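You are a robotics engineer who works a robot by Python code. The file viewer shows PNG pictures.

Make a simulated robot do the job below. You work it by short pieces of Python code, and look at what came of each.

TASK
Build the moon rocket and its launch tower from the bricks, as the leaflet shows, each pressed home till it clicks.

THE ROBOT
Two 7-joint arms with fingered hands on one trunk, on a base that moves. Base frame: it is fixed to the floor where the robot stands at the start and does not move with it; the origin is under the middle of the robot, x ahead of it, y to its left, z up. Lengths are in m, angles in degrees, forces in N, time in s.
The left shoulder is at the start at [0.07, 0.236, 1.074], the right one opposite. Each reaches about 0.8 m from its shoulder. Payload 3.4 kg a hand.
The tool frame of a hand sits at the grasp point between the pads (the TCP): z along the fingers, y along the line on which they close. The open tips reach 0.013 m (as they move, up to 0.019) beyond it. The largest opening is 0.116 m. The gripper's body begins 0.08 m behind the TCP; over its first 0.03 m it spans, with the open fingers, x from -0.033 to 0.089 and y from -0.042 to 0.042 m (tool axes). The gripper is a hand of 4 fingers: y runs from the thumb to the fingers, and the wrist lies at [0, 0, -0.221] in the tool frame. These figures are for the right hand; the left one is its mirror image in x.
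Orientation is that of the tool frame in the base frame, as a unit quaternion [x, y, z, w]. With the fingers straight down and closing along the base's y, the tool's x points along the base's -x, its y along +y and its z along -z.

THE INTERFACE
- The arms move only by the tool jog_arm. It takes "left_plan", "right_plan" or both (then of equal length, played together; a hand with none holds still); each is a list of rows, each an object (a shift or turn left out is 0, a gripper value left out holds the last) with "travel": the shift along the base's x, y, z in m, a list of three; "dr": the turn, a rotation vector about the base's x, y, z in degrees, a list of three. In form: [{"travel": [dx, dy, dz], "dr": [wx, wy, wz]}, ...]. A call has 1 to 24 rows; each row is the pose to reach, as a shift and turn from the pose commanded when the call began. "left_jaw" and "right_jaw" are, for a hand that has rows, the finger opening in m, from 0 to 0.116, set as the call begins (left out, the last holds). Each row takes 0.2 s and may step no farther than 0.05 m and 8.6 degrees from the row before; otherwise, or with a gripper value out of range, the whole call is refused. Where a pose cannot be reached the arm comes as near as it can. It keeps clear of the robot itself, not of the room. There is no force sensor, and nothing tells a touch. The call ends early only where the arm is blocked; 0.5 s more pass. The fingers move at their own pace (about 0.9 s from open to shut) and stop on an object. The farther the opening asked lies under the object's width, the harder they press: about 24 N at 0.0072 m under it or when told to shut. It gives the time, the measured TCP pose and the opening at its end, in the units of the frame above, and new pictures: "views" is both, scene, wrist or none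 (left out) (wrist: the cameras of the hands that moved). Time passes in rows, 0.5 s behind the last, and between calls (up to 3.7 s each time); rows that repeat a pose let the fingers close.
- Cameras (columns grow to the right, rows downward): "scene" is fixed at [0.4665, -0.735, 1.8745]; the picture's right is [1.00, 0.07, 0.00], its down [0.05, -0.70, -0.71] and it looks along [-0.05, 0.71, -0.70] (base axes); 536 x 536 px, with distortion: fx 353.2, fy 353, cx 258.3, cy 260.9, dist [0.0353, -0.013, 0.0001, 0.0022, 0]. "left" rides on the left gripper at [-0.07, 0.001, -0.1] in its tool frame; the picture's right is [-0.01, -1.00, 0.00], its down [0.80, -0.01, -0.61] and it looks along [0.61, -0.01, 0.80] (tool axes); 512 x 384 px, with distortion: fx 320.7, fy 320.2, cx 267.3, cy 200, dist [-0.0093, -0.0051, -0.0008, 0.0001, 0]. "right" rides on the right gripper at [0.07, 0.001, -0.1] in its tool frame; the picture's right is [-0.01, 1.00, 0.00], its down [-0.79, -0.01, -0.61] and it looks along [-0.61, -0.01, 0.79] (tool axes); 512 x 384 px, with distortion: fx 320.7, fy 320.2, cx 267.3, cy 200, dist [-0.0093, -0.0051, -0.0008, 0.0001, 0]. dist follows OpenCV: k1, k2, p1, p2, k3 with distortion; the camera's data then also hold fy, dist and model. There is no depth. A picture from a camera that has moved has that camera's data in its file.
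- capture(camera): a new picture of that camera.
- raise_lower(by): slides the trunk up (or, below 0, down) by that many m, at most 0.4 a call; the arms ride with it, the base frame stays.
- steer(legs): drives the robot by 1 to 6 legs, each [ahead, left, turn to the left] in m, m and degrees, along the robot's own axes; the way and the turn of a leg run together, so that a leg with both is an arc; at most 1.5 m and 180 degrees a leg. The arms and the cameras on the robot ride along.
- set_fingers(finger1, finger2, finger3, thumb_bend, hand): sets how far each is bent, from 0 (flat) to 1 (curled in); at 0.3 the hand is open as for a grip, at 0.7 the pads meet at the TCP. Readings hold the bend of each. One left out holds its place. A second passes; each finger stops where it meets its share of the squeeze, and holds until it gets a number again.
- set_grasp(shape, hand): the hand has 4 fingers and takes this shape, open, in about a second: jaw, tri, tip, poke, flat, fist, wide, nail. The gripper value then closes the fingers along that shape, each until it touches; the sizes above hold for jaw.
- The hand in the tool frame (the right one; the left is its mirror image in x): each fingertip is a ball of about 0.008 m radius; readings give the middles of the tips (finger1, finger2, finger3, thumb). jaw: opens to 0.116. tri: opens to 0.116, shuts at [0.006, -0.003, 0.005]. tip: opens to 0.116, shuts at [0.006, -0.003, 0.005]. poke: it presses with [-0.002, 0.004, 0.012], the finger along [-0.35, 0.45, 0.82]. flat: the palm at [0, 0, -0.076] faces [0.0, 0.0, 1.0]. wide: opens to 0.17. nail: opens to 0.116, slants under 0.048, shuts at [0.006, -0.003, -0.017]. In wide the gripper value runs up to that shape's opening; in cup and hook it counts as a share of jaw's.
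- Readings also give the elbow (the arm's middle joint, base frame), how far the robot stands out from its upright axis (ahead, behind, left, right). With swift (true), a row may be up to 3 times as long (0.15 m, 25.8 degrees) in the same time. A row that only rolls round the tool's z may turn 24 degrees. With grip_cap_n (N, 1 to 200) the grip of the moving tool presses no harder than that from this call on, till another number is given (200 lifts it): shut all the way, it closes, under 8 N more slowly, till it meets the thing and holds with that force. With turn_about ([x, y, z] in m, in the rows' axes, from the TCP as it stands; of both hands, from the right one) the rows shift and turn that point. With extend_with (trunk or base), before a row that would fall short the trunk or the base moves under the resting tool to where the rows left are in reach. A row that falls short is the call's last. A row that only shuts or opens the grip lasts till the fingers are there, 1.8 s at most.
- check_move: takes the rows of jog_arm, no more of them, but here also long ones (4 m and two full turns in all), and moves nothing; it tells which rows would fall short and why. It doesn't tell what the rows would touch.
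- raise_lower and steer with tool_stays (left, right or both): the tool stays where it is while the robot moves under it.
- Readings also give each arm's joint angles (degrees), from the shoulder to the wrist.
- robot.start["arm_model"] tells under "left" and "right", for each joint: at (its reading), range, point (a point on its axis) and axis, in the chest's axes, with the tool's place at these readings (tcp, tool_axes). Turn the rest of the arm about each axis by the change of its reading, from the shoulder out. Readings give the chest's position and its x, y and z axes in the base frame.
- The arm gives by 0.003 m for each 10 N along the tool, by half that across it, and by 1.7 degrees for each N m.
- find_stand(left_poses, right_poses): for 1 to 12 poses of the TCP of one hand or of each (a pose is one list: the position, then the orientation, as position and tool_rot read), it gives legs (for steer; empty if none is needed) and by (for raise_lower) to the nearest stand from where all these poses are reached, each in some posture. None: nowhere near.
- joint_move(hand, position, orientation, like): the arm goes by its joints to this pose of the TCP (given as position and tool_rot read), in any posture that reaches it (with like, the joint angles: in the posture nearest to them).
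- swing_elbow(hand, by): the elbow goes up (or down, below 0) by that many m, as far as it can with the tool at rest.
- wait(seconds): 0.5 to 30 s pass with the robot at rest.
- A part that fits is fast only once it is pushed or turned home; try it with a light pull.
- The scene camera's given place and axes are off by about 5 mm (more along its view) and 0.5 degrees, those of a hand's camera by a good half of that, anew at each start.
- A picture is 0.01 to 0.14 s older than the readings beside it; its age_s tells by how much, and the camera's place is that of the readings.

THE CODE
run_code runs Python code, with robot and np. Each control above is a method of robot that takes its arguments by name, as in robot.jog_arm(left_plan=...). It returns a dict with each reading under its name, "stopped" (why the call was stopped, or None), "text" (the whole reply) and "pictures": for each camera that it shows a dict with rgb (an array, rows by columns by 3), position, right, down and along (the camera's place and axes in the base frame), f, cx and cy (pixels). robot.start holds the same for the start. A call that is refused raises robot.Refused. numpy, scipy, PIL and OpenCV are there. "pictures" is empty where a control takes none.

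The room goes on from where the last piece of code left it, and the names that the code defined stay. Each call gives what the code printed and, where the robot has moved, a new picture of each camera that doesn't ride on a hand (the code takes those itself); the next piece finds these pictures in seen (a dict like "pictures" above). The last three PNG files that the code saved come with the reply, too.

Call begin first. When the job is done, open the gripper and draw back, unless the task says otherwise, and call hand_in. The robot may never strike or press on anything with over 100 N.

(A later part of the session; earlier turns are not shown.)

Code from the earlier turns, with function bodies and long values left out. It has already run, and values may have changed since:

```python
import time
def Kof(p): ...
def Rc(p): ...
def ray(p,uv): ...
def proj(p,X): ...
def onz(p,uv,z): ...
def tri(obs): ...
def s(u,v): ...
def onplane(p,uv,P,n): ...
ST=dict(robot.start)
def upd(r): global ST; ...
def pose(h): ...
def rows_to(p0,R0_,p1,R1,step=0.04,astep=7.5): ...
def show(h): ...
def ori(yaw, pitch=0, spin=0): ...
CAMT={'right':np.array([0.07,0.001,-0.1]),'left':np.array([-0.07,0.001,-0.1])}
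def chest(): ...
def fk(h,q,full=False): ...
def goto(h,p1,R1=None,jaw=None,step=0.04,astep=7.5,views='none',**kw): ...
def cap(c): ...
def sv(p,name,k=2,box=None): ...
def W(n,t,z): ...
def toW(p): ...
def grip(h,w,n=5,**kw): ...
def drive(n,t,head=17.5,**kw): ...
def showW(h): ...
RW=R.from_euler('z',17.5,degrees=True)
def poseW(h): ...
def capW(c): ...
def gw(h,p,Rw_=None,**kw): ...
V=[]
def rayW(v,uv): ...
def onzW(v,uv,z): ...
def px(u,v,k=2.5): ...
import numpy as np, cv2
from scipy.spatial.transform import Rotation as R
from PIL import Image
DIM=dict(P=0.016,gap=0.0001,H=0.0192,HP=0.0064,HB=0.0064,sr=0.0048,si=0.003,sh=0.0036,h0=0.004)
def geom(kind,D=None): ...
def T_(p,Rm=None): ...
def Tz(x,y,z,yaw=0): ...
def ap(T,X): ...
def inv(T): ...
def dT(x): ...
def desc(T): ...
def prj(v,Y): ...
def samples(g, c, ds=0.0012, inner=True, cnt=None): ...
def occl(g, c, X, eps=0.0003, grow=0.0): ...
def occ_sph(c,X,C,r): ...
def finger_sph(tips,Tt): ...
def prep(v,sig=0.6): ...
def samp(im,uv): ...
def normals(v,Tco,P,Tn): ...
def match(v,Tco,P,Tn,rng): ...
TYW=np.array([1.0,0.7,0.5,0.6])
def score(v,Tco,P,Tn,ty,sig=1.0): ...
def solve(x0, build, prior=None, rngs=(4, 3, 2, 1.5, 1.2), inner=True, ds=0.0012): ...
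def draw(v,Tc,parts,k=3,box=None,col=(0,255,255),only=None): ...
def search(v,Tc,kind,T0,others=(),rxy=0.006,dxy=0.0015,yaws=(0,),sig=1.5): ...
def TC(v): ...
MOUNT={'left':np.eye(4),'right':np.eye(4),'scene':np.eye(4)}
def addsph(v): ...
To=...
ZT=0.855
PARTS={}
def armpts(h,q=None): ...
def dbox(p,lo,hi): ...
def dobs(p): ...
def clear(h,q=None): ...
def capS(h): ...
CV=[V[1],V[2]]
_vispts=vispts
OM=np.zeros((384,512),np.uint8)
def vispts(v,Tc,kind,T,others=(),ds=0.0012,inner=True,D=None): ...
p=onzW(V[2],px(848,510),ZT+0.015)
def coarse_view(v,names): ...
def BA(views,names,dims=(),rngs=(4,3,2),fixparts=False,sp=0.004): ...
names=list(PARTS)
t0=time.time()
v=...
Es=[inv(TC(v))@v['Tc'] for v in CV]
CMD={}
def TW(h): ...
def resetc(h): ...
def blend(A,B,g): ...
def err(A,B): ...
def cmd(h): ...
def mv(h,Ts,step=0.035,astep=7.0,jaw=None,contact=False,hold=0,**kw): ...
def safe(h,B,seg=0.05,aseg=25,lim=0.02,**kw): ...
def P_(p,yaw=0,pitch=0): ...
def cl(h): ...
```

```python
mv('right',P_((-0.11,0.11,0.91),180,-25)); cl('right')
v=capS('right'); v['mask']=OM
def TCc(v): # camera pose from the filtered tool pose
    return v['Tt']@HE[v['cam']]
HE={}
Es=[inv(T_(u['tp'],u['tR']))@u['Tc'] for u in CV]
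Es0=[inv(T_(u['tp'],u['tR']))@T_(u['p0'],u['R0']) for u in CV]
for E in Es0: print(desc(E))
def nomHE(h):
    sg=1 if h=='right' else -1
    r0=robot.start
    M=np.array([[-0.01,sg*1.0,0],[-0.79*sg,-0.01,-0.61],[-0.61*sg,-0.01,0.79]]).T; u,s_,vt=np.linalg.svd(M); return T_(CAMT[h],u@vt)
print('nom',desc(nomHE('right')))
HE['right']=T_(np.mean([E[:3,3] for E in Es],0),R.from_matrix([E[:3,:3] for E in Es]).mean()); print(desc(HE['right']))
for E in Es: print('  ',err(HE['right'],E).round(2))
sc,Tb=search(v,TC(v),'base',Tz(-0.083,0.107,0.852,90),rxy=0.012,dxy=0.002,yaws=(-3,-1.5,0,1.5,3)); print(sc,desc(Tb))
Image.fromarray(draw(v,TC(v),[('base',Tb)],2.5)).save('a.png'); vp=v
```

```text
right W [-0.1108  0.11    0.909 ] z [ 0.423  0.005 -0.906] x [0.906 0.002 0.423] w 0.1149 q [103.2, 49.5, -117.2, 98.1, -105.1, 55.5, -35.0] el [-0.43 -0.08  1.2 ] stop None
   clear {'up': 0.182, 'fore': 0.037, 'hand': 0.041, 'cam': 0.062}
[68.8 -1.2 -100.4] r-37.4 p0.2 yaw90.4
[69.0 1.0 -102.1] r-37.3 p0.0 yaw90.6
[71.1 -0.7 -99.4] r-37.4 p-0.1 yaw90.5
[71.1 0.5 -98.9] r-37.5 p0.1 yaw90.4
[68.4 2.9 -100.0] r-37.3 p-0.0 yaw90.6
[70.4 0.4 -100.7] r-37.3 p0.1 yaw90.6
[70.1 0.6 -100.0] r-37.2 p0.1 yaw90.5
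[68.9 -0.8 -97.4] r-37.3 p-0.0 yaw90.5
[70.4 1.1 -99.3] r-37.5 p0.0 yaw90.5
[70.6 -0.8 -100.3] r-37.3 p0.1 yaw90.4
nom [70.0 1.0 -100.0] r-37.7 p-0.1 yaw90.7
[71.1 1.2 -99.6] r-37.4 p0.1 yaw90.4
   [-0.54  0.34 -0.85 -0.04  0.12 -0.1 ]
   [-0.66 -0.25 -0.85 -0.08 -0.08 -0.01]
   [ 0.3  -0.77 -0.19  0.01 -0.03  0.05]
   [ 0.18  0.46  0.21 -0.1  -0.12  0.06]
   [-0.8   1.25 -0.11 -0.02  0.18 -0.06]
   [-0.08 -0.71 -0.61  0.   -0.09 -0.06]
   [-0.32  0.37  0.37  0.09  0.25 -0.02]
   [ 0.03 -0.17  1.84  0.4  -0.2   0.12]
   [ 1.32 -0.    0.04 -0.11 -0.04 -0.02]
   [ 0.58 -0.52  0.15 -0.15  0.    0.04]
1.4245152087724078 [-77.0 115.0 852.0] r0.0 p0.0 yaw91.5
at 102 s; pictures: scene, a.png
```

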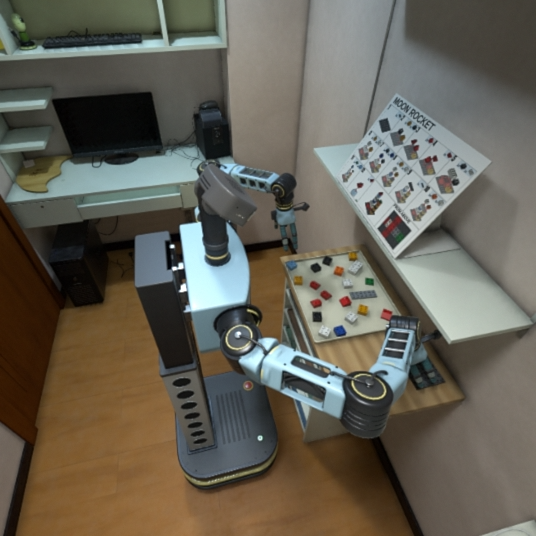

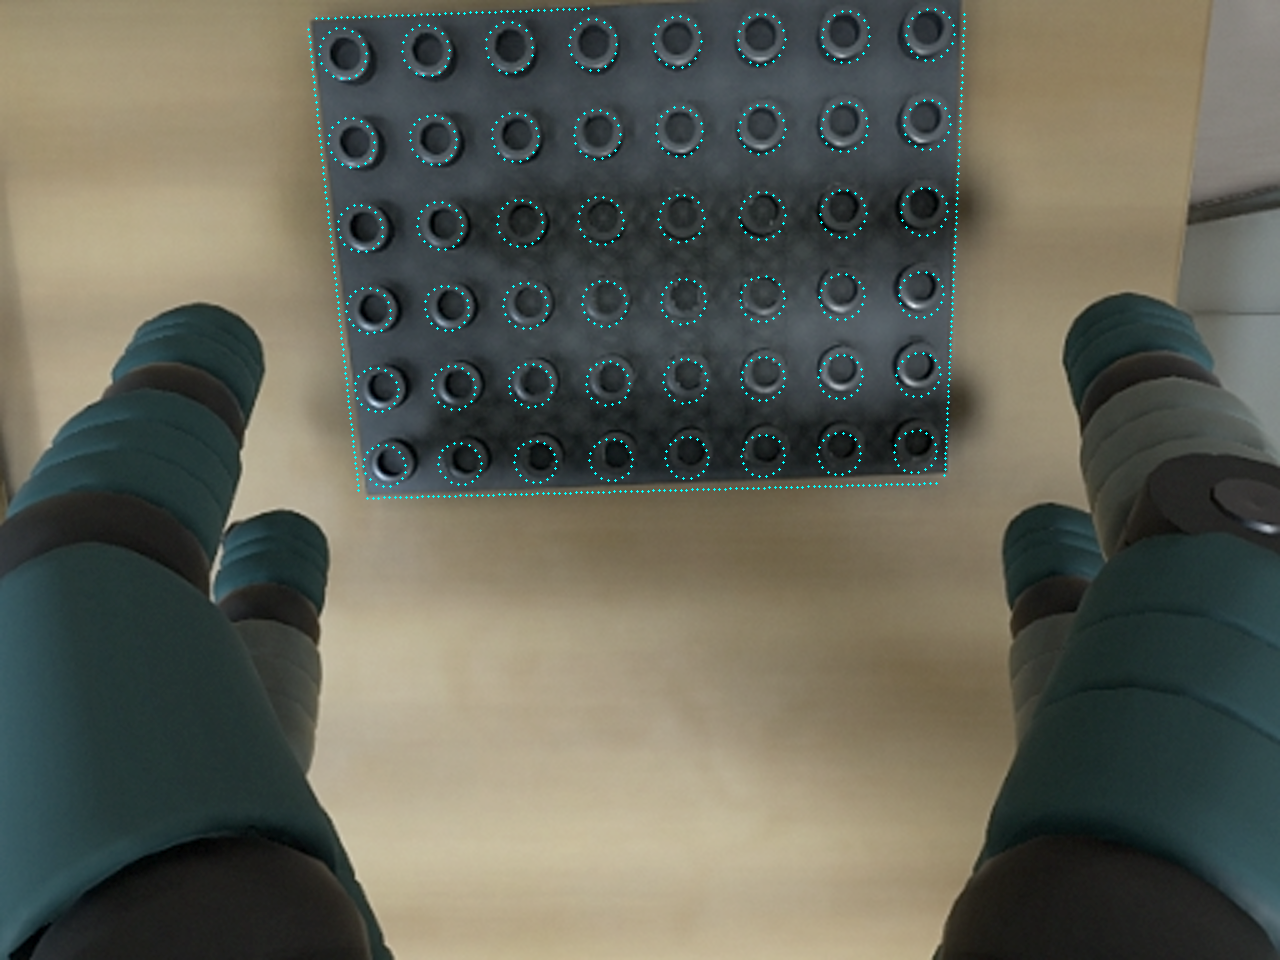

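```python
def look(h):
    v=capS(h)
    if ST[h+'_grip_width']>0.1 and max(ST[h+'_bend'])<0.33 and h=='right': v['mask']=OM
    v['Tt']=cmd(h); v['Tc']=v['Tt']@HE[h]; return v
def fit(v,kind,T0,others=(),dof=(0,1,5),Tc=None,rngs=(4,3,2,1.5,1.2),sig=None,**kw):
    Tc=v['Tc'] if Tc is None else Tc
    def Tx(x):
        y=np.zeros(6); y[list(dof)]=x; return T0@dT(y)
    pr=None if sig is None else (lambda x: x/np.array(sig))
    x,inf=solve(np.zeros(len(dof)),lambda x:[(v,Tc,kind,Tx(x),others)],pr,rngs,**kw); return Tx(x),inf
v=look('right')
Tb,inf=fit(v,'base',Tb,dof=range(6)); print(desc(Tb),inf)
Tb=Tz(*Tb[:3,3],R.from_matrix(Tb[:3,:3]).as_euler('xyz',degrees=True)[2])
Tb,inf=fit(v,'base',Tb,dof=(0,1,2,5)); print(desc(Tb),inf)
Image.fromarray(draw(v,v['Tc'],[('base',Tb)],2.5)).save('a.png'); BASE0=Tb.copy()
```

```text
[-75.9 114.2 851.2] r0.4 p0.8 yaw91.9 {'n': 1668, 'inl': 0.39, 'med': 0.52}
[-74.3 114.0 851.2] r0.0 p0.0 yaw91.9 {'n': 1629, 'inl': 0.92, 'med': 0.16}
at 102 s; pictures: a.png
```

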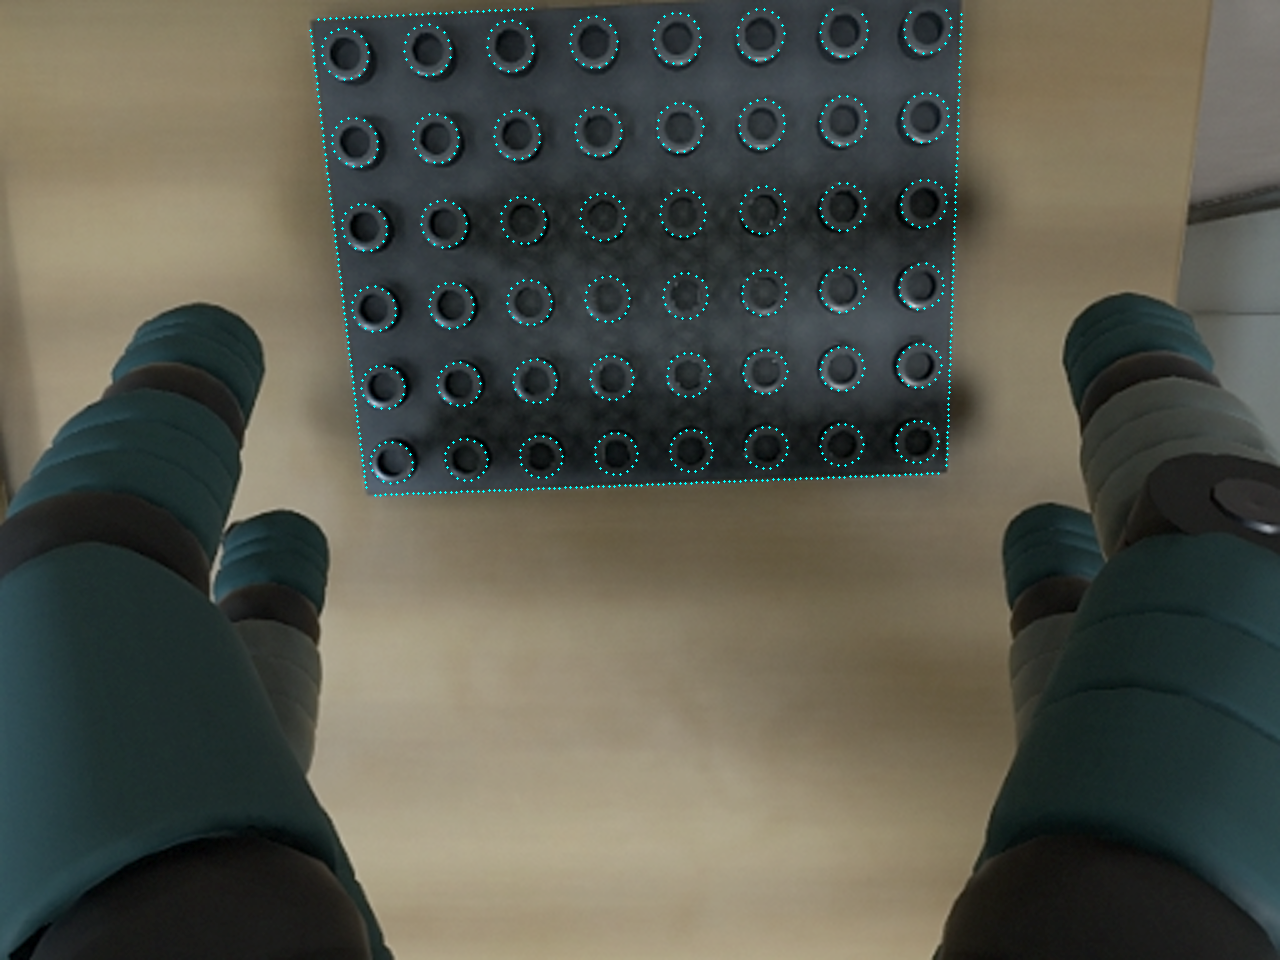

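```python
def solve(x0,build,prior=None,rngs=(5,4,4,3,3,2,2,1.5,1.5,1.2),inner=True,ds=0.0012):
    x=np.array(x0,float)
    for rng in rngs:
        M=[]
        for v,Tc,kind,T,oth in build(x):
            P,Tn,ty,ok,c=vispts(v,Tc,kind,T,oth,ds,inner and rng<2.5); P,Tn,ty=P[ok],Tn[ok],ty[ok]
            if len(P)<3: M.append(None); continue
            m,n,w=match(v,inv(Tc)@T,P,Tn,rng); M.append((P,m,n,w*TYW[ty]))
        def res(x): return np.concatenate([((prj(v,ap(inv(Tc)@T,mm[0]))-mm[1])*mm[2]).sum(1) for (v,Tc,kind,T,oth),mm in zip(build(x),M) if mm is not None])
        w0=np.concatenate([mm[3] for mm in M if mm is not None]); e=1e-5; I=np.eye(len(x))
        r=res(x); J=np.array([(res(x+e*a)-r)/e for a in I]).T; dx=np.zeros(len(x))
        if prior is not None: p0=prior(x); Jp=np.array([(prior(x+e*a)-p0)/e for a in I]).T
        for it in range(6):
            w=w0/(1+((r+J@dx)/max(0.35,rng*0.35))**2); H=J.T@(J*w[:,None])+I*10; b=J.T@(w*r)
            if prior is not None: H+=Jp.T@Jp; b+=Jp.T@p0
            dx=-np.linalg.solve(H,b)
        x=x+dx
    r=res(x)
    return x,dict(n=len(r),inl=round(float(((np.abs(r)<0.6)&(w0>0.08)).mean()),2),med=round(float(np.median(np.abs(r[w0>0.08]))),2),sd=np.sqrt(np.diag(np.linalg.inv(H))).round(4))
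RNG=(5,4,4,3,3,2,2,1.5,1.5,1.2)
def fit(v,kind,T0,others=(),dof=(0,1,5),Tc=None,rngs=RNG,sig=None,**kw):
    Tc=v['Tc'] if Tc is None else Tc
    def Tx(x):
        y=np.zeros(6); y[list(dof)]=x; return T0@dT(y)
    pr=None if sig is None else (lambda x: x/np.array(sig))
    x,inf=solve(np.zeros(len(dof)),lambda x:[(v,Tc,kind,Tx(x),others)],pr,rngs,**kw); inf.pop('sd'); return Tx(x),inf
Rr=ori(181.9,-25); tipB=np.array([-0.019,0,0.005])
tp=ap(BASE0,np.array([0,0.032,0.0064+0.008]))
mv('right',T_(tp+[0,0,0.02]-Rr.apply(tipB),Rr),jaw=0.048,hold=3)
for dz in [0.008,0.004,0.002,0.0,-0.002]:
    e=mv('right',T_(tp+[0,0,dz]-Rr.apply(tipB),Rr),contact=dz<0.003); v=look('right')
    Tb,inf=fit(v,'base',BASE0,dof=(0,1,2,5)); print(dz,e.round(1),desc(Tb),inf,ST['right_fingertips'][1:3])
    if Tb[2,3]<BASE0[2,3]-0.0022: break
sv(v,'a.png',2.5)
```

```text
0.008 [ 0.1 -0.2 -1.3  0.2  0.  -0. ] [-75.5 113.4 850.5] r0.0 p0.0 yaw91.8 {'n': 1250, 'inl': 0.84, 'med': 0.23} [[-0.0189, 0.0321, 0.0044], [-0.0191, -0.0328, 0.0055]]
0.004 [-0.2  0.5  1.   0.2  0.  -0. ] [-75.1 113.8 849.6] r0.0 p0.0 yaw91.8 {'n': 1253, 'inl': 0.85, 'med': 0.23} [[-0.0189, 0.0321, 0.0044], [-0.0191, -0.0328, 0.0055]]
0.002 [ 0.6  0.9 -0.4  0.2  0.  -0. ] [-75.3 113.3 850.4] r0.0 p0.0 yaw91.8 {'n': 1234, 'inl': 0.84, 'med': 0.23} [[-0.0189, 0.0321, 0.0044], [-0.0191, -0.0328, 0.0055]]
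0.0 [-0.7  1.   0.1  0.2  0.  -0. ] [-75.1 113.4 849.3] r0.0 p0.0 yaw91.8 {'n': 1249, 'inl': 0.84, 'med': 0.23} [[-0.0189, 0.0321, 0.0044], [-0.0191, -0.0328, 0.0055]]
-0.002 [-0.8  0.9  1.8  0.2 -0.1 -0. ] [-75.1 113.7 848.0] r0.0 p0.0 yaw91.8 {'n': 1248, 'inl': 0.85, 'med': 0.23} [[-0.0189, 0.0321, 0.0044], [-0.0191, -0.0328, 0.0055]]
at 106 s; pictures: scene, a.png
```

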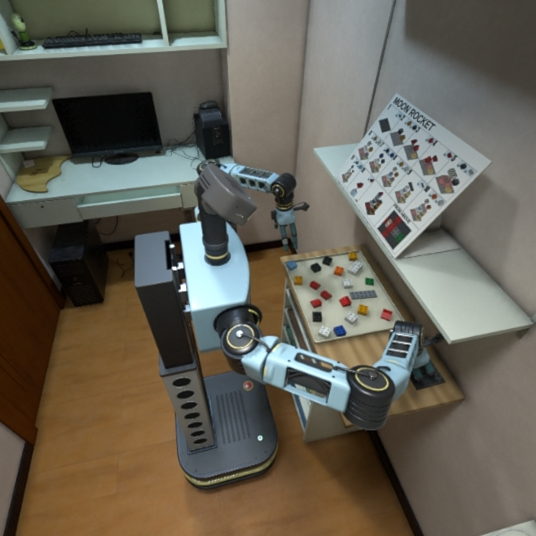

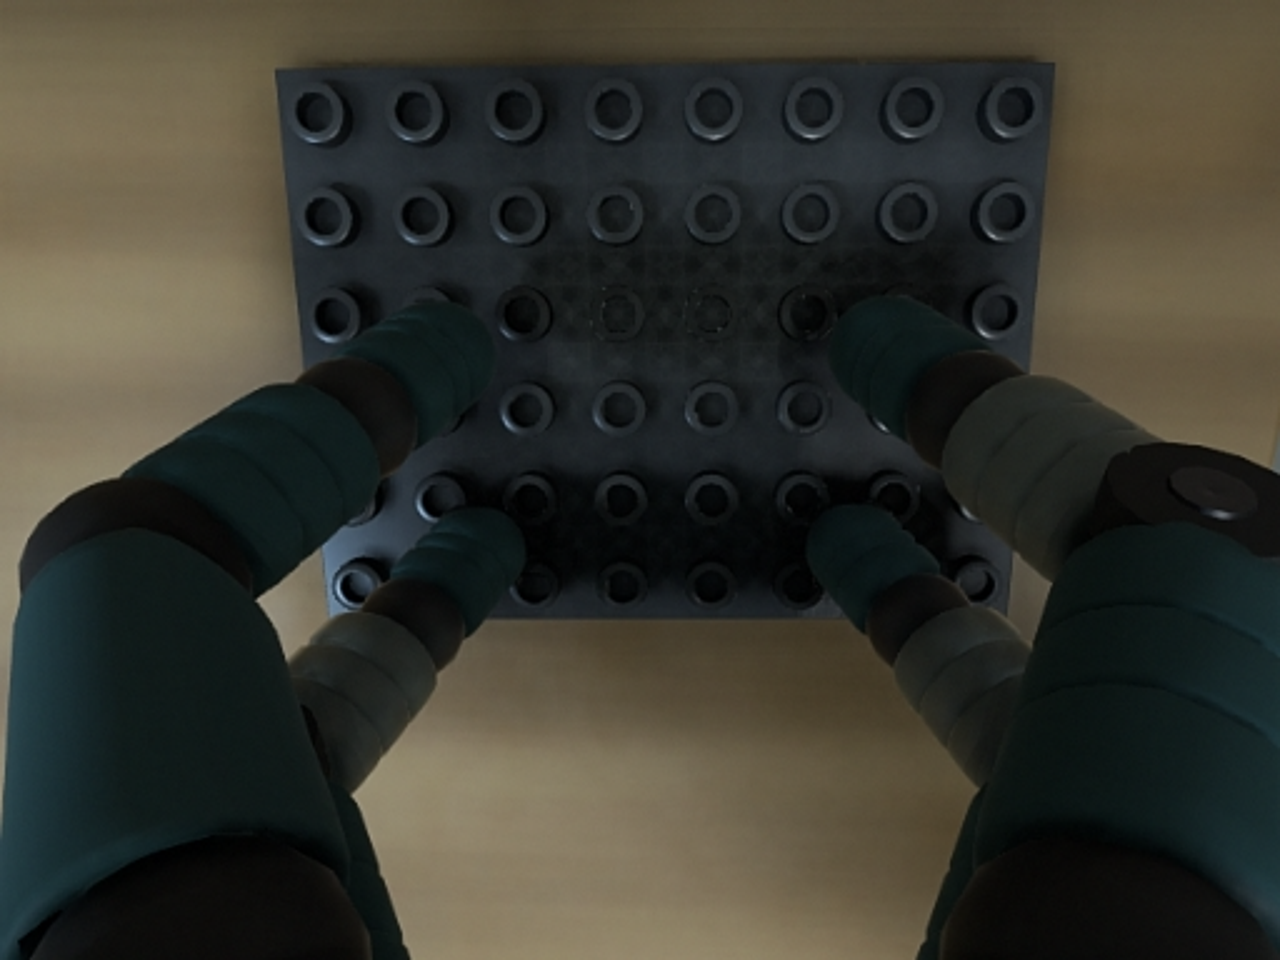

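```python
for k in range(2):
    e=mv('right',T_([-0.003,0,0])@cmd('right'),contact=True); v=look('right')
    Tb,inf=fit(v,'base',Tb,dof=(0,1,2,5)); Tb2,_=fit(v,'base',Tb,dof=(0,1,2,5),Tc=TC(v)); print(e.round(1),desc(Tb),desc(Tb2),inf,ST['right_fingertips'][1:3])
sv(v,'a.png',2.5)
```

```text
[ 0.3  1.2  2.9  0.  -0.1  0.1] [-76.5 113.1 848.1] r0.0 p0.0 yaw91.9 [-75.6 113.8 849.4] r0.0 p0.0 yaw91.9 {'n': 1260, 'inl': 0.85, 'med': 0.21} [[-0.0189, 0.0321, 0.0044], [-0.0191, -0.0328, 0.0055]]
[ 1.1  0.6  2.4  0.  -0.1  0.1] [-79.2 113.4 848.1] r0.0 p0.0 yaw92.3 [-77.6 113.6 852.0] r0.0 p0.0 yaw92.4 {'n': 1256, 'inl': 0.84, 'med': 0.21} [[-0.0189, 0.0321, 0.0044], [-0.0191, -0.0328, 0.0055]]
at 107 s; pictures: scene, a.png
```

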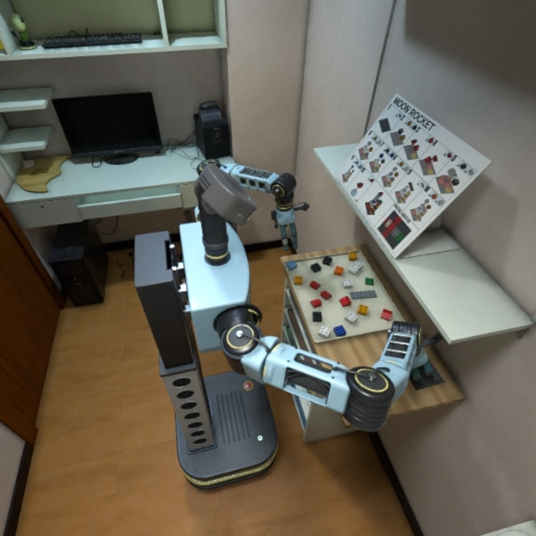

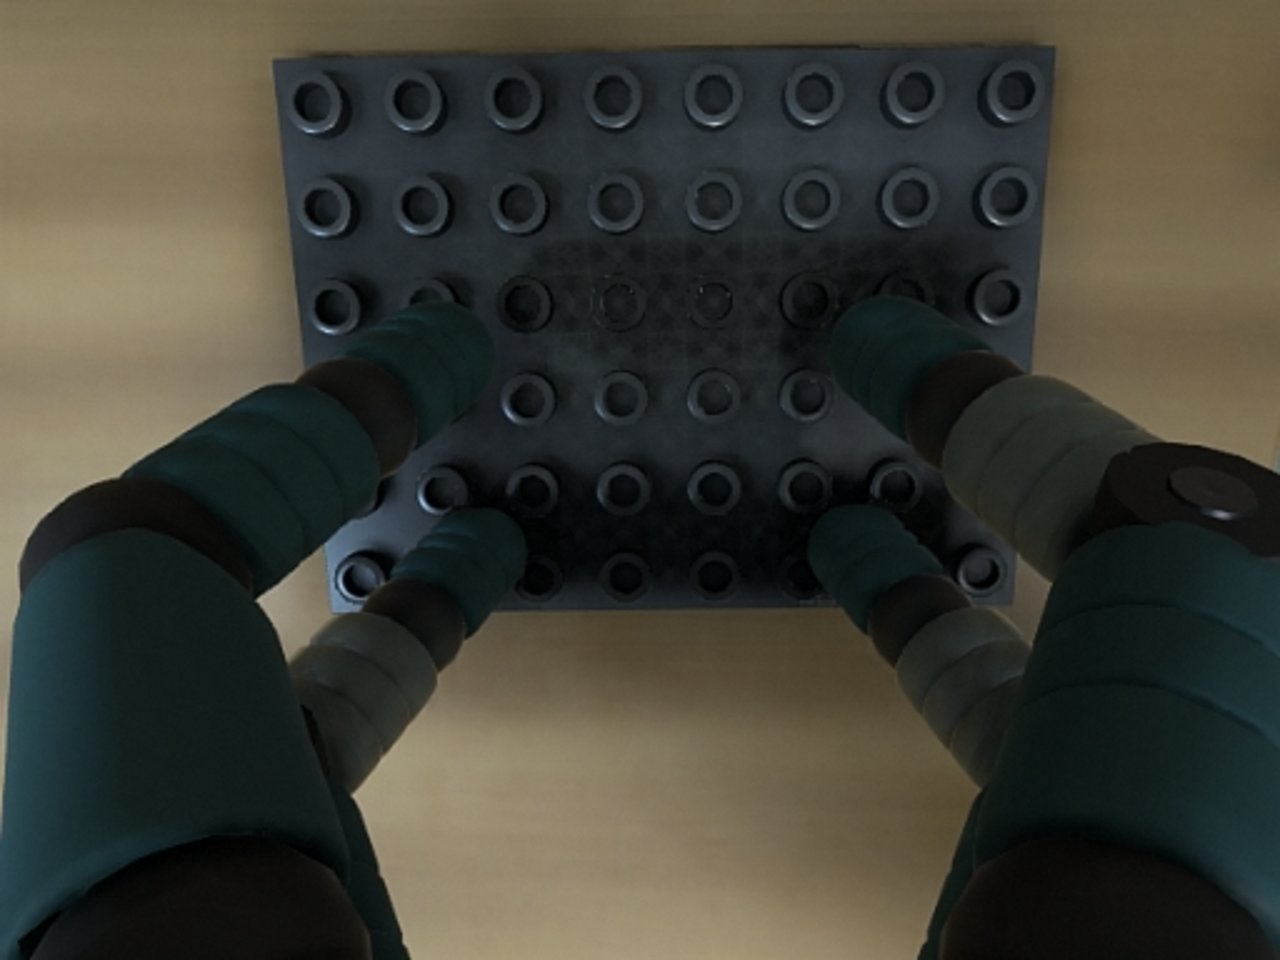

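```python
e=mv('right',T_([-0.006,0,0])@cmd('right'),contact=True,step=0.003); v=look('right')
Tb,inf=fit(v,'base',T_([-0.005,0,0])@Tb,dof=(0,1,2,5)); Tb2,_=fit(v,'base',Tb,dof=(0,1,2,5),Tc=TC(v)); print(e.round(1),desc(Tb),desc(Tb2),inf)
if e[0]<3 and Tb2[0,3]<-0.081:
    for k in range(4):
        d=np.array([-0.049,0.003,0])
        e=mv('right',T_(d)@cmd('right'),contact=True,step=0.005); v=look('right')
        Tb,inf=fit(v,'base',T_(d)@Tb,dof=(0,1,2,5)); print(e.round(1),desc(Tb),inf)
        if inf['inl']<0.5: break
cl('right'); sv(v,'a.png',2)
```

```text
[ 0.6 -0.4  1.9 -0.1 -0.2  0. ] [-85.2 114.1 848.1] r0.0 p0.0 yaw92.3 [-84.4 114.2 850.0] r0.0 p0.0 yaw92.2 {'n': 1257, 'inl': 0.85, 'med': 0.2}
[ 0.5  1.4  3.2  0.  -0.1  0.2] [-134.0 117.1 847.8] r0.0 p0.0 yaw92.4 {'n': 1263, 'inl': 0.81, 'med': 0.23}
[ 1.8  0.7  1.9 -0.1 -0.2  0. ] [-183.0 119.5 848.2] r0.0 p0.0 yaw92.5 {'n': 1248, 'inl': 0.82, 'med': 0.21}
[ 1.4  1.   3.2  0.  -0.1  0.2] [-232.0 122.3 848.1] r0.0 p0.0 yaw92.5 {'n': 1250, 'inl': 0.83, 'med': 0.21}
[ 0.6  0.1  3.7  0.  -0.1  0.2] [-281.1 126.1 848.1] r0.0 p0.0 yaw92.5 {'n': 1262, 'inl': 0.83, 'med': 0.2}
right W [-0.2986  0.1255  0.8798] z [ 0.424  0.016 -0.906] x [0.905 0.033 0.424] w 0.0474 q [102.5, 72.5, -124.0, 141.2, -130.9, 65.6, -13.0] el [-0.52 -0.14  1.17] stop None
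   clear {'up': 0.29, 'fore': 0.179, 'hand': 0.179, 'cam': 0.178}
at 118 s; pictures: scene, a.png
```

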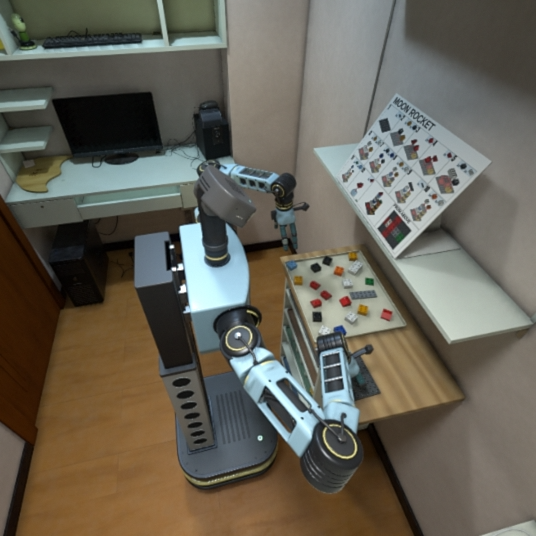

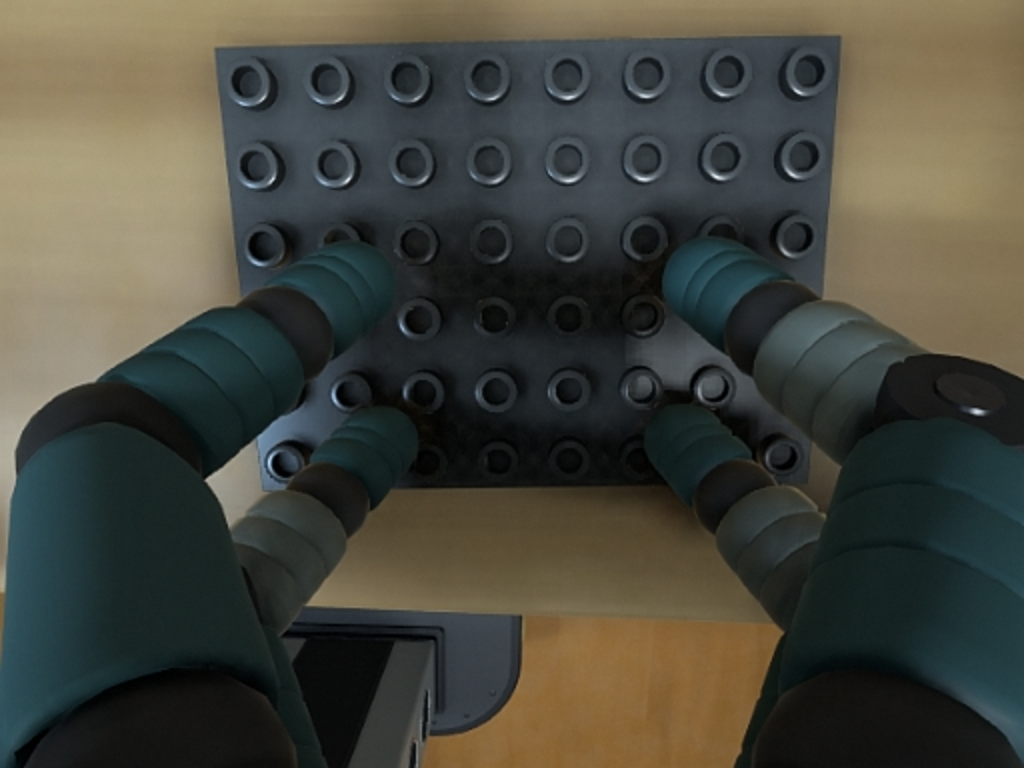

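```python
def bpT(v,uv,x):
    n=cv2.undistortPoints(np.array([[uv]],float),v['K'],v['dist'])[0,0]; E=HE['right']; d=E[:3,:3]@np.r_[n,1]; return E[:3,3]+d*(x-E[0,3])/d[0]
for nm,uv in [('tipL',(440,352)),('jointL',(352,418)),('knuckL',(135,585)),('tipR',(885,348)),('jointR',(970,410)),('knR',(1195,545))]: print(nm,bpT(v,px(*uv),0.019)*1000)
for nm,uv in [('tipL',(483,547)),('jointL',(415,622)),('tipR',(850,545)),('jointR',(918,620))]: print(nm,bpT(v,px(*uv),-0.019)*1000)
mv('right',T_([0,0,0.03])@cmd('right'),step=0.01)
mv('right',P_((-0.28,0.10,0.93),135,0)); mv('right',P_((-0.28,0.10,0.92),90,0),jaw=0.116,hold=3); cl('right')
v=look('right'); BASE,inf=fit(v,'base',T_([0,0,0.002])@Tb,dof=(0,1,2,5)); print(desc(BASE),inf)
Image.fromarray(draw(v,v['Tc'],[('base',BASE)],2.5)).save('a.png')
sv(CV[-1],'b.png',2.5); sv(CV[7],'c.png',2.5)
```

```text
tipL [ 19.     -31.5469   3.7009]
jointL [ 19.     -38.5307 -14.0633]
knuckL [ 19.     -49.896  -44.1516]
tipR [19.     31.6532  3.9354]
jointR [ 19.      38.5975 -13.1888]
knR [ 19.      53.2154 -39.3391]
tipL [-19.     -31.3717   5.3982]
jointL [-19.     -38.7022 -12.3664]
tipR [-19.      31.8733   5.2941]
jointR [-19.      39.1523 -12.6079]
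right W [-0.2797  0.0996  0.9201] z [-0.003 -0.002 -1.   ] x [ 0.006 -1.     0.002] w 0.1154 q [104.5, 64.5, -110.9, 118.6, -88.3, 80.3, 52.6] el [-0.49 -0.12  1.19] stop None
   clear {'up': 0.249, 'fore': 0.05, 'hand': 0.05, 'cam': 0.165}
[-281.1 127.0 850.6] r0.0 p0.0 yaw92.2 {'n': 1766, 'inl': 0.84, 'med': 0.19}
at 124 s; pictures: scene, a.png, b.png, c.png
```

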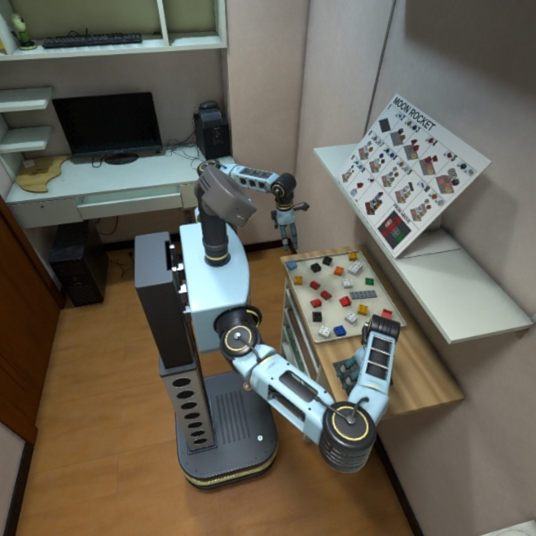

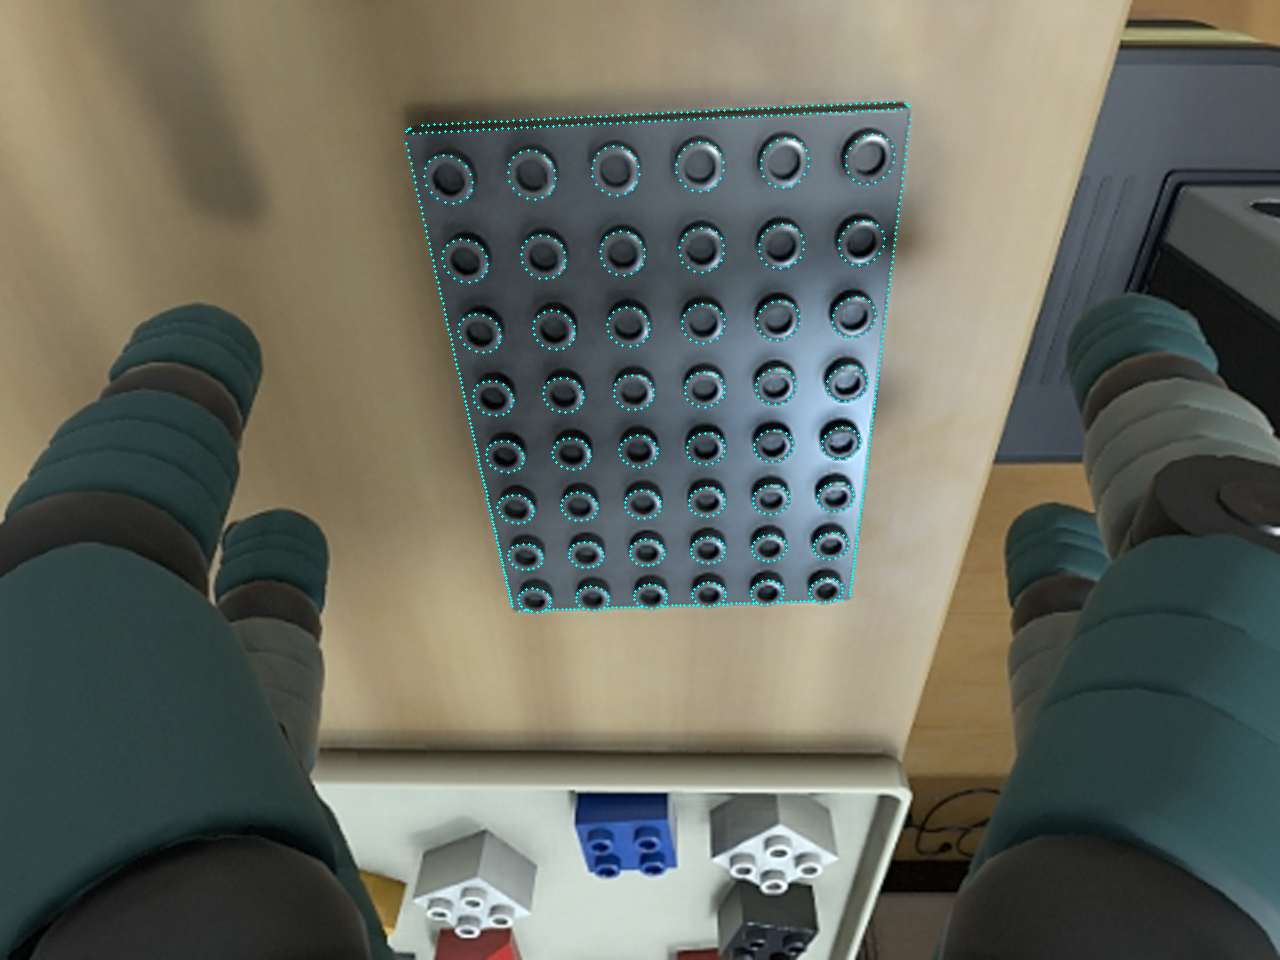

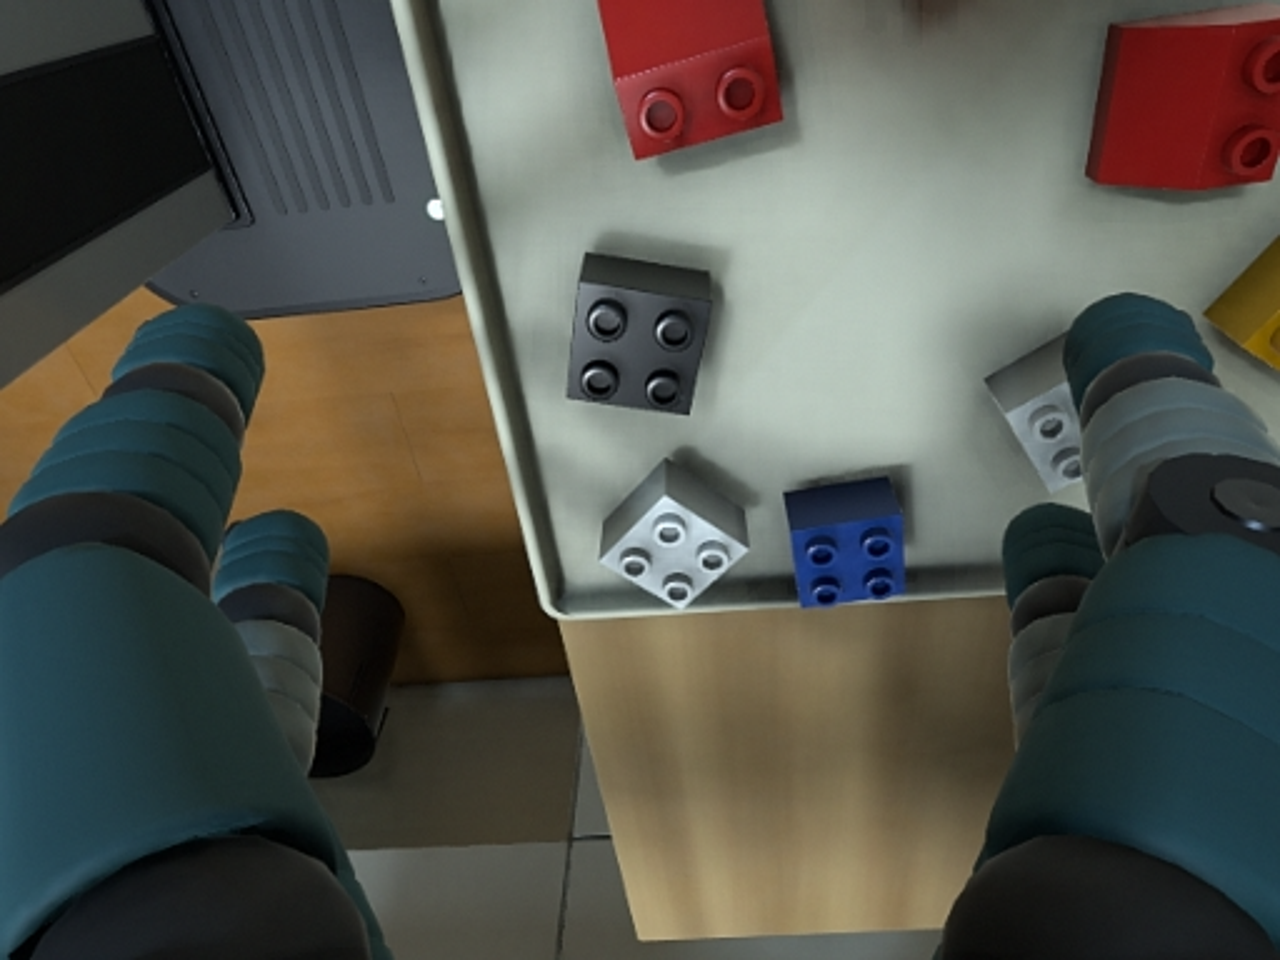

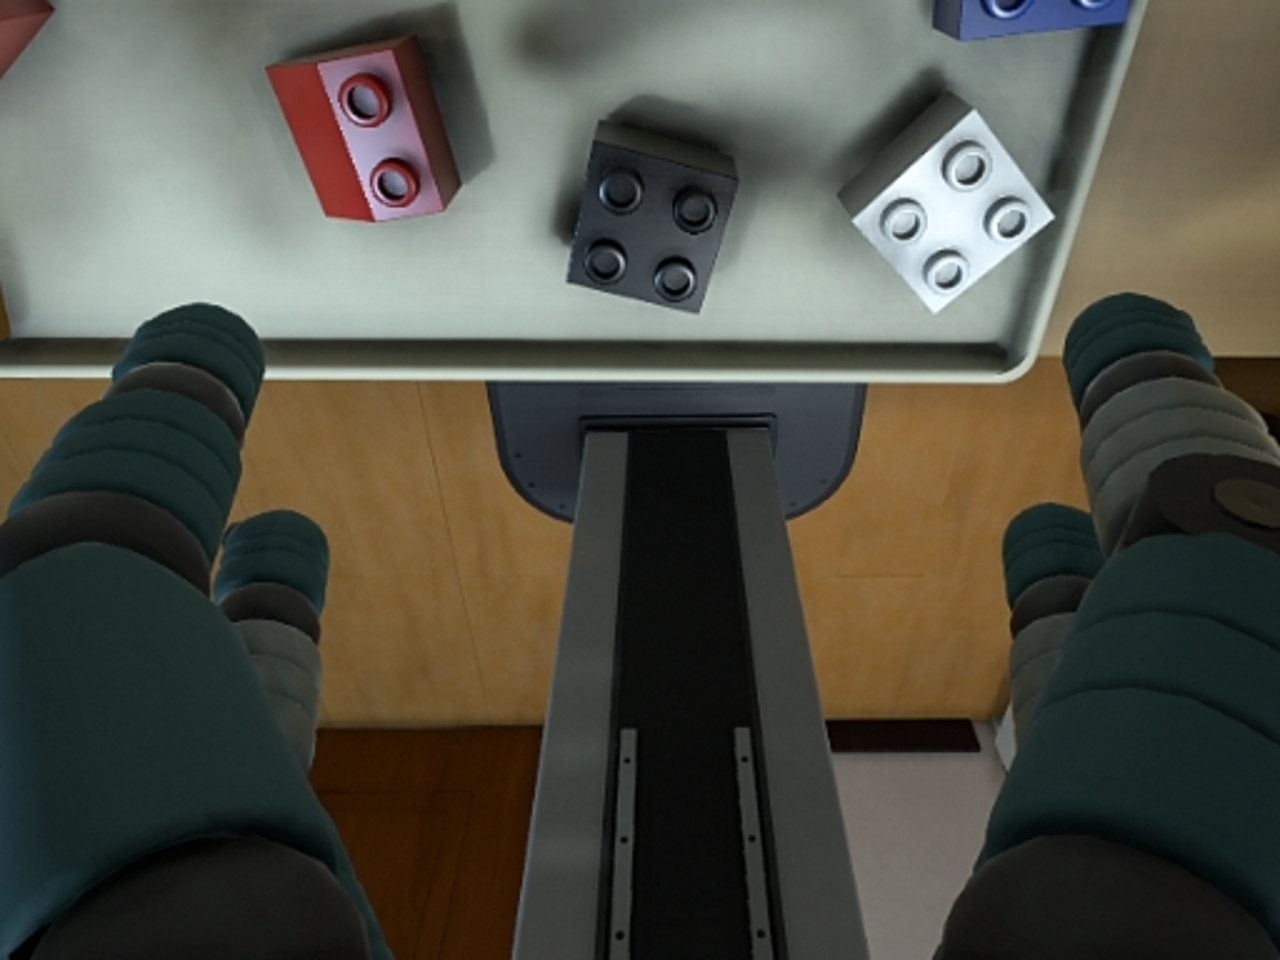

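```python
def bp(v,uv,z,Tc=None):
    Tc=v['Tc'] if Tc is None else Tc
    n=cv2.undistortPoints(np.array([[uv]],float),v['K'],v['dist'])[0,0]; d=Tc[:3,:3]@np.r_[n,1]; return Tc[:3,3]+d*(z-Tc[2,3])/d[2]
print('floor edge',bp(CV[7],px(640,340),0.855),bp(CV[7],px(1000,344),0.855))
for z in (0.862,0.866,0.870): print(z,bp(CV[7],px(640,367),z),bp(CV[7],px(640,381),z),bp(CV[-1],px(503,400),z),bp(CV[-1],px(490,400),z))
To['Tc']=TC(To); BA([To],[n for n in names if n!='R2'],(),(5,4,3,2,2),fixparts=True); print(desc(inv(TC(To))@To['Tc']))
for uv in [(358,84),(1066,104),(252,697),(1155,700)]: print(bp(To,px(*uv),0.867))
for nm in names: print(nm,desc(PARTS[nm][1]))
```

```text
floor edge [-0.3536  0.3668  0.855 ] [-0.3556  0.2712  0.855 ]
0.862 [-0.3578  0.3667  0.862 ] [-0.3619  0.3668  0.862 ] [-0.3573  0.3468  0.862 ] [-0.3608  0.3471  0.862 ]
0.866 [-0.3557  0.3665  0.866 ] [-0.3597  0.3667  0.866 ] [-0.3561  0.349   0.866 ] [-0.3595  0.3493  0.866 ]
0.87 [-0.3536  0.3664  0.87  ] [-0.3575  0.3665  0.87  ] [-0.3549  0.3512  0.87  ] [-0.3583  0.3515  0.87  ]
5 1.55; 4 0.964; 3 0.587; 2 0.396; 2 0.321; 
[0.6 1.2 1.2] r-0.1 p0.2 yaw-0.3
[-0.0299  0.6468  0.867 ]
[-0.0367  0.2642  0.867 ]
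[-0.3523  0.651   0.867 ]
[-0.3505  0.271   0.867 ]
Y1 [-329.9 543.0 855.0] r0.0 p0.0 yaw73.2
Y2 [-150.7 354.6 855.0] r0.0 p0.0 yaw56.3
Y3 [-66.3 618.7 855.0] r0.0 p0.0 yaw75.0
K1 [-318.6 363.2 855.0] r0.0 p0.0 yaw74.9
K2 [-239.6 593.6 855.0] r0.0 p0.0 yaw14.4
K3 [-180.7 619.3 855.0] r0.0 p0.0 yaw47.4
W1 [-316.1 297.1 855.0] r0.0 p0.0 yaw45.5
W2 [-205.4 331.2 855.0] r0.0 p0.0 yaw31.5
W3 [-153.2 483.9 855.0] r0.0 p0.0 yaw83.1
B [-264.9 289.0 855.0] r0.0 p0.0 yaw5.6
LB [-330.2 628.5 855.0] r0.0 p0.0 yaw22.7
O [-158.0 554.5 855.0] r0.0 p0.0 yaw50.3
W42 [-84.3 556.7 855.0] r0.0 p0.0 yaw37.5
G [-62.0 480.5 855.0] r0.0 p0.0 yaw65.2
GP [-114.2 424.5 855.0] r0.0 p0.0 yaw173.5
R1 [-300.2 425.1 855.0] r0.0 p0.0 yaw-81.3
R2 [-194.9 405.1 855.0] r0.0 p0.0 yaw2.2
R3 [-249.7 451.9 855.0] r0.0 p0.0 yaw-155.0
R4 [-272.5 508.7 855.0] r0.0 p0.0 yaw-144.9
R5 [-79.3 316.5 855.0] r0.0 p0.0 yaw48.8
at 124 s; pictures: none, as the robot has not moved
```

```python
def finger_sph(tips,Tt,grow=0.001):
    C=[];r=[]
    for k,tp in enumerate(tips):
        sg=1 if k<2 else -1
        root=np.array([tp[0],sg*0.030,-0.085]); d=np.array(tp)-root; L=np.linalg.norm(d); l1,l2=0.049,0.051
        L=min(L,l1+l2-1e-4); a=(l1*l1-l2*l2+L*L)/(2*L); hh=np.sqrt(max(l1*l1-a*a,0)); u=d/np.linalg.norm(d)
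        kn=root+u*a+sg*hh*np.array([0,u[2],-u[1]])
        for s in np.linspace(0,1,14): C.append(np.array(tp)+(kn-tp)*s); r.append(np.interp(s,[0,0.35,0.5,1],[0.008,0.0083,0.0098,0.0115])+grow)
        for s in np.linspace(0.1,1,8): C.append(kn+(root-kn)*s); r.append(0.013+grow)
    return ap(Tt,np.array(C)),np.array(r)
def tipsfor(wA,wB): return np.array([[0.0192,wA/2+0.008,0.0045],[-0.0192,wB/2+0.008,0.0045],[-0.0192,-wB/2-0.008,0.0045],[0.0192,-wA/2-0.008,0.0045]])
def sdbox(X,T,lo,hi):
    Y=ap(inv(T),X); q=np.maximum(np.array(lo)-Y,Y-np.array(hi)); return np.linalg.norm(np.maximum(q,0),axis=1)+np.minimum(q.max(1),0)
def sdpart(X,kind,T):
    g=geom(kind); Y=ap(inv(T),X)
    d=sdbox(X,T,[-g['a'],-g['b'],0],[g['a'],g['b'],g['h']]); d=np.maximum(d,(Y@g['N'].T-g['d']).max(1))
    q0=np.linalg.norm(Y[:,None,:2]-g['S'][None,:,:2],axis=2)-DIM['sr']; q1=np.abs(Y[:,2:3]-g['h']-DIM['sh']/2)-DIM['sh']/2
    return np.minimum(d,(np.hypot(np.maximum(q0,0),np.maximum(q1,0))+np.minimum(np.maximum(q0,q1),0)).min(1))
TRAY=Tz(-0.194,0.458,0,-0.5)
def sdtray(X):
    a,b=0.160,0.191; z=0.868
    return np.min([sdbox(X,TRAY,lo,hi) for lo,hi in [([-a-.004,-b,0],[-a,b,z]),([a,-b,0],[a+.004,b,z]),([-a,-b-.004,0],[a,-b,z]),([-a,b,0],[a,b+.004,z]),([-a,-b,0],[a,b,ZT])]],0)
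PARTS['BASE']=['base',BASE]; BUILT=['BASE']
def fclear(Tt,tips,skip=(),up=(0,0.006,0.012,0.02)):
    C,r=finger_sph(tips,Tt,0); C=np.vstack([C+[0,0,u] for u in up]); r=np.tile(r,len(up)); o={'tray':(sdtray(C)-r).min()}
    for nm,(k,Tp) in PARTS.items():
        if nm in skip or np.linalg.norm(Tp[:2,3]-Tt[:2,3])>0.16: continue
        o[nm]=(sdpart(C,k,Tp)-r).min()
    return [(k,round(float(x)*1000,1)) for k,x in sorted(o.items(),key=lambda kv:kv[1])[:3]]
def yawof(T): return np.degrees(np.arctan2(T[1,0],T[0,0]))
def gpose(Tp,rel,pair=None,hz=0.0125,dx=0.0,pitch=0):
    # tool pose for a grasp: heading = part yaw + rel; dx: grip point along the part's x
    Rr=ori(yawof(Tp)+rel,pitch); tip=np.array([{None:0,'A':0.0192,'B':-0.0192}[pair],0,0.0045])
    return T_(ap(Tp,np.array([dx,0,hz]))-Rr.apply(tip),Rr)
for nm in ['K1','Y2','K2']:
    for rel in (0,90): print(nm,rel,fclear(gpose(PARTS[nm][1],rel),tipsfor(0.042,0.042),skip=[nm]))
def others(nm): return [p for k,p in PARTS.items() if k!=nm]
def flat(T,z=None): return Tz(T[0,3],T[1,3],T[2,3] if z is None else z,yawof(T))
G=gpose(PARTS['K1'][1],90)
mv('right',[P_((-0.30,0.2,0.95),120),T_([0,0,0.06])@G],jaw=0.042); mv('right',T_([0,0,0.03])@G); cl('right')
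v=look('right'); Tk,inf=fit(v,'b22',PARTS['K1'][1],others('K1'),dof=(0,1,2,5)); print(desc(Tk),inf)
Image.fromarray(draw(v,v['Tc'],[('b22',Tk)],2.5)).save('a.png')
```

```text
K1 0 [('tray', -4.7), ('W1', 19.1), ('B', 25.4)]
K1 90 [('W1', 1.9), ('tray', 2.2), ('R1', 8.4)]
Y2 0 [('R2', 2.8), ('W2', 3.9), ('tray', 4.5)]
Y2 90 [('W2', -2.5), ('tray', 4.5), ('GP', 15.9)]
K2 0 [('tray', 4.5), ('K3', 18.6), ('R4', 23.6)]
K2 90 [('K3', 1.4), ('tray', 4.5), ('LB', 26.1)]
right W [-0.318   0.3647  0.9027] z [-0.003 -0.003 -1.   ] x [ 0.967 -0.257 -0.002] w 0.0414 q [97.3, 15.5, -104.0, 105.6, -86.4, 76.6, 13.7] el [-0.36  0.07  1.2 ] stop None
   clear {'up': 0.094, 'fore': 0.091, 'hand': 0.092, 'cam': 0.169}
[-319.1 363.1 854.8] r0.0 p0.0 yaw74.5 {'n': 258, 'inl': 0.81, 'med': 0.16}
at 128 s; pictures: scene, a.png
```

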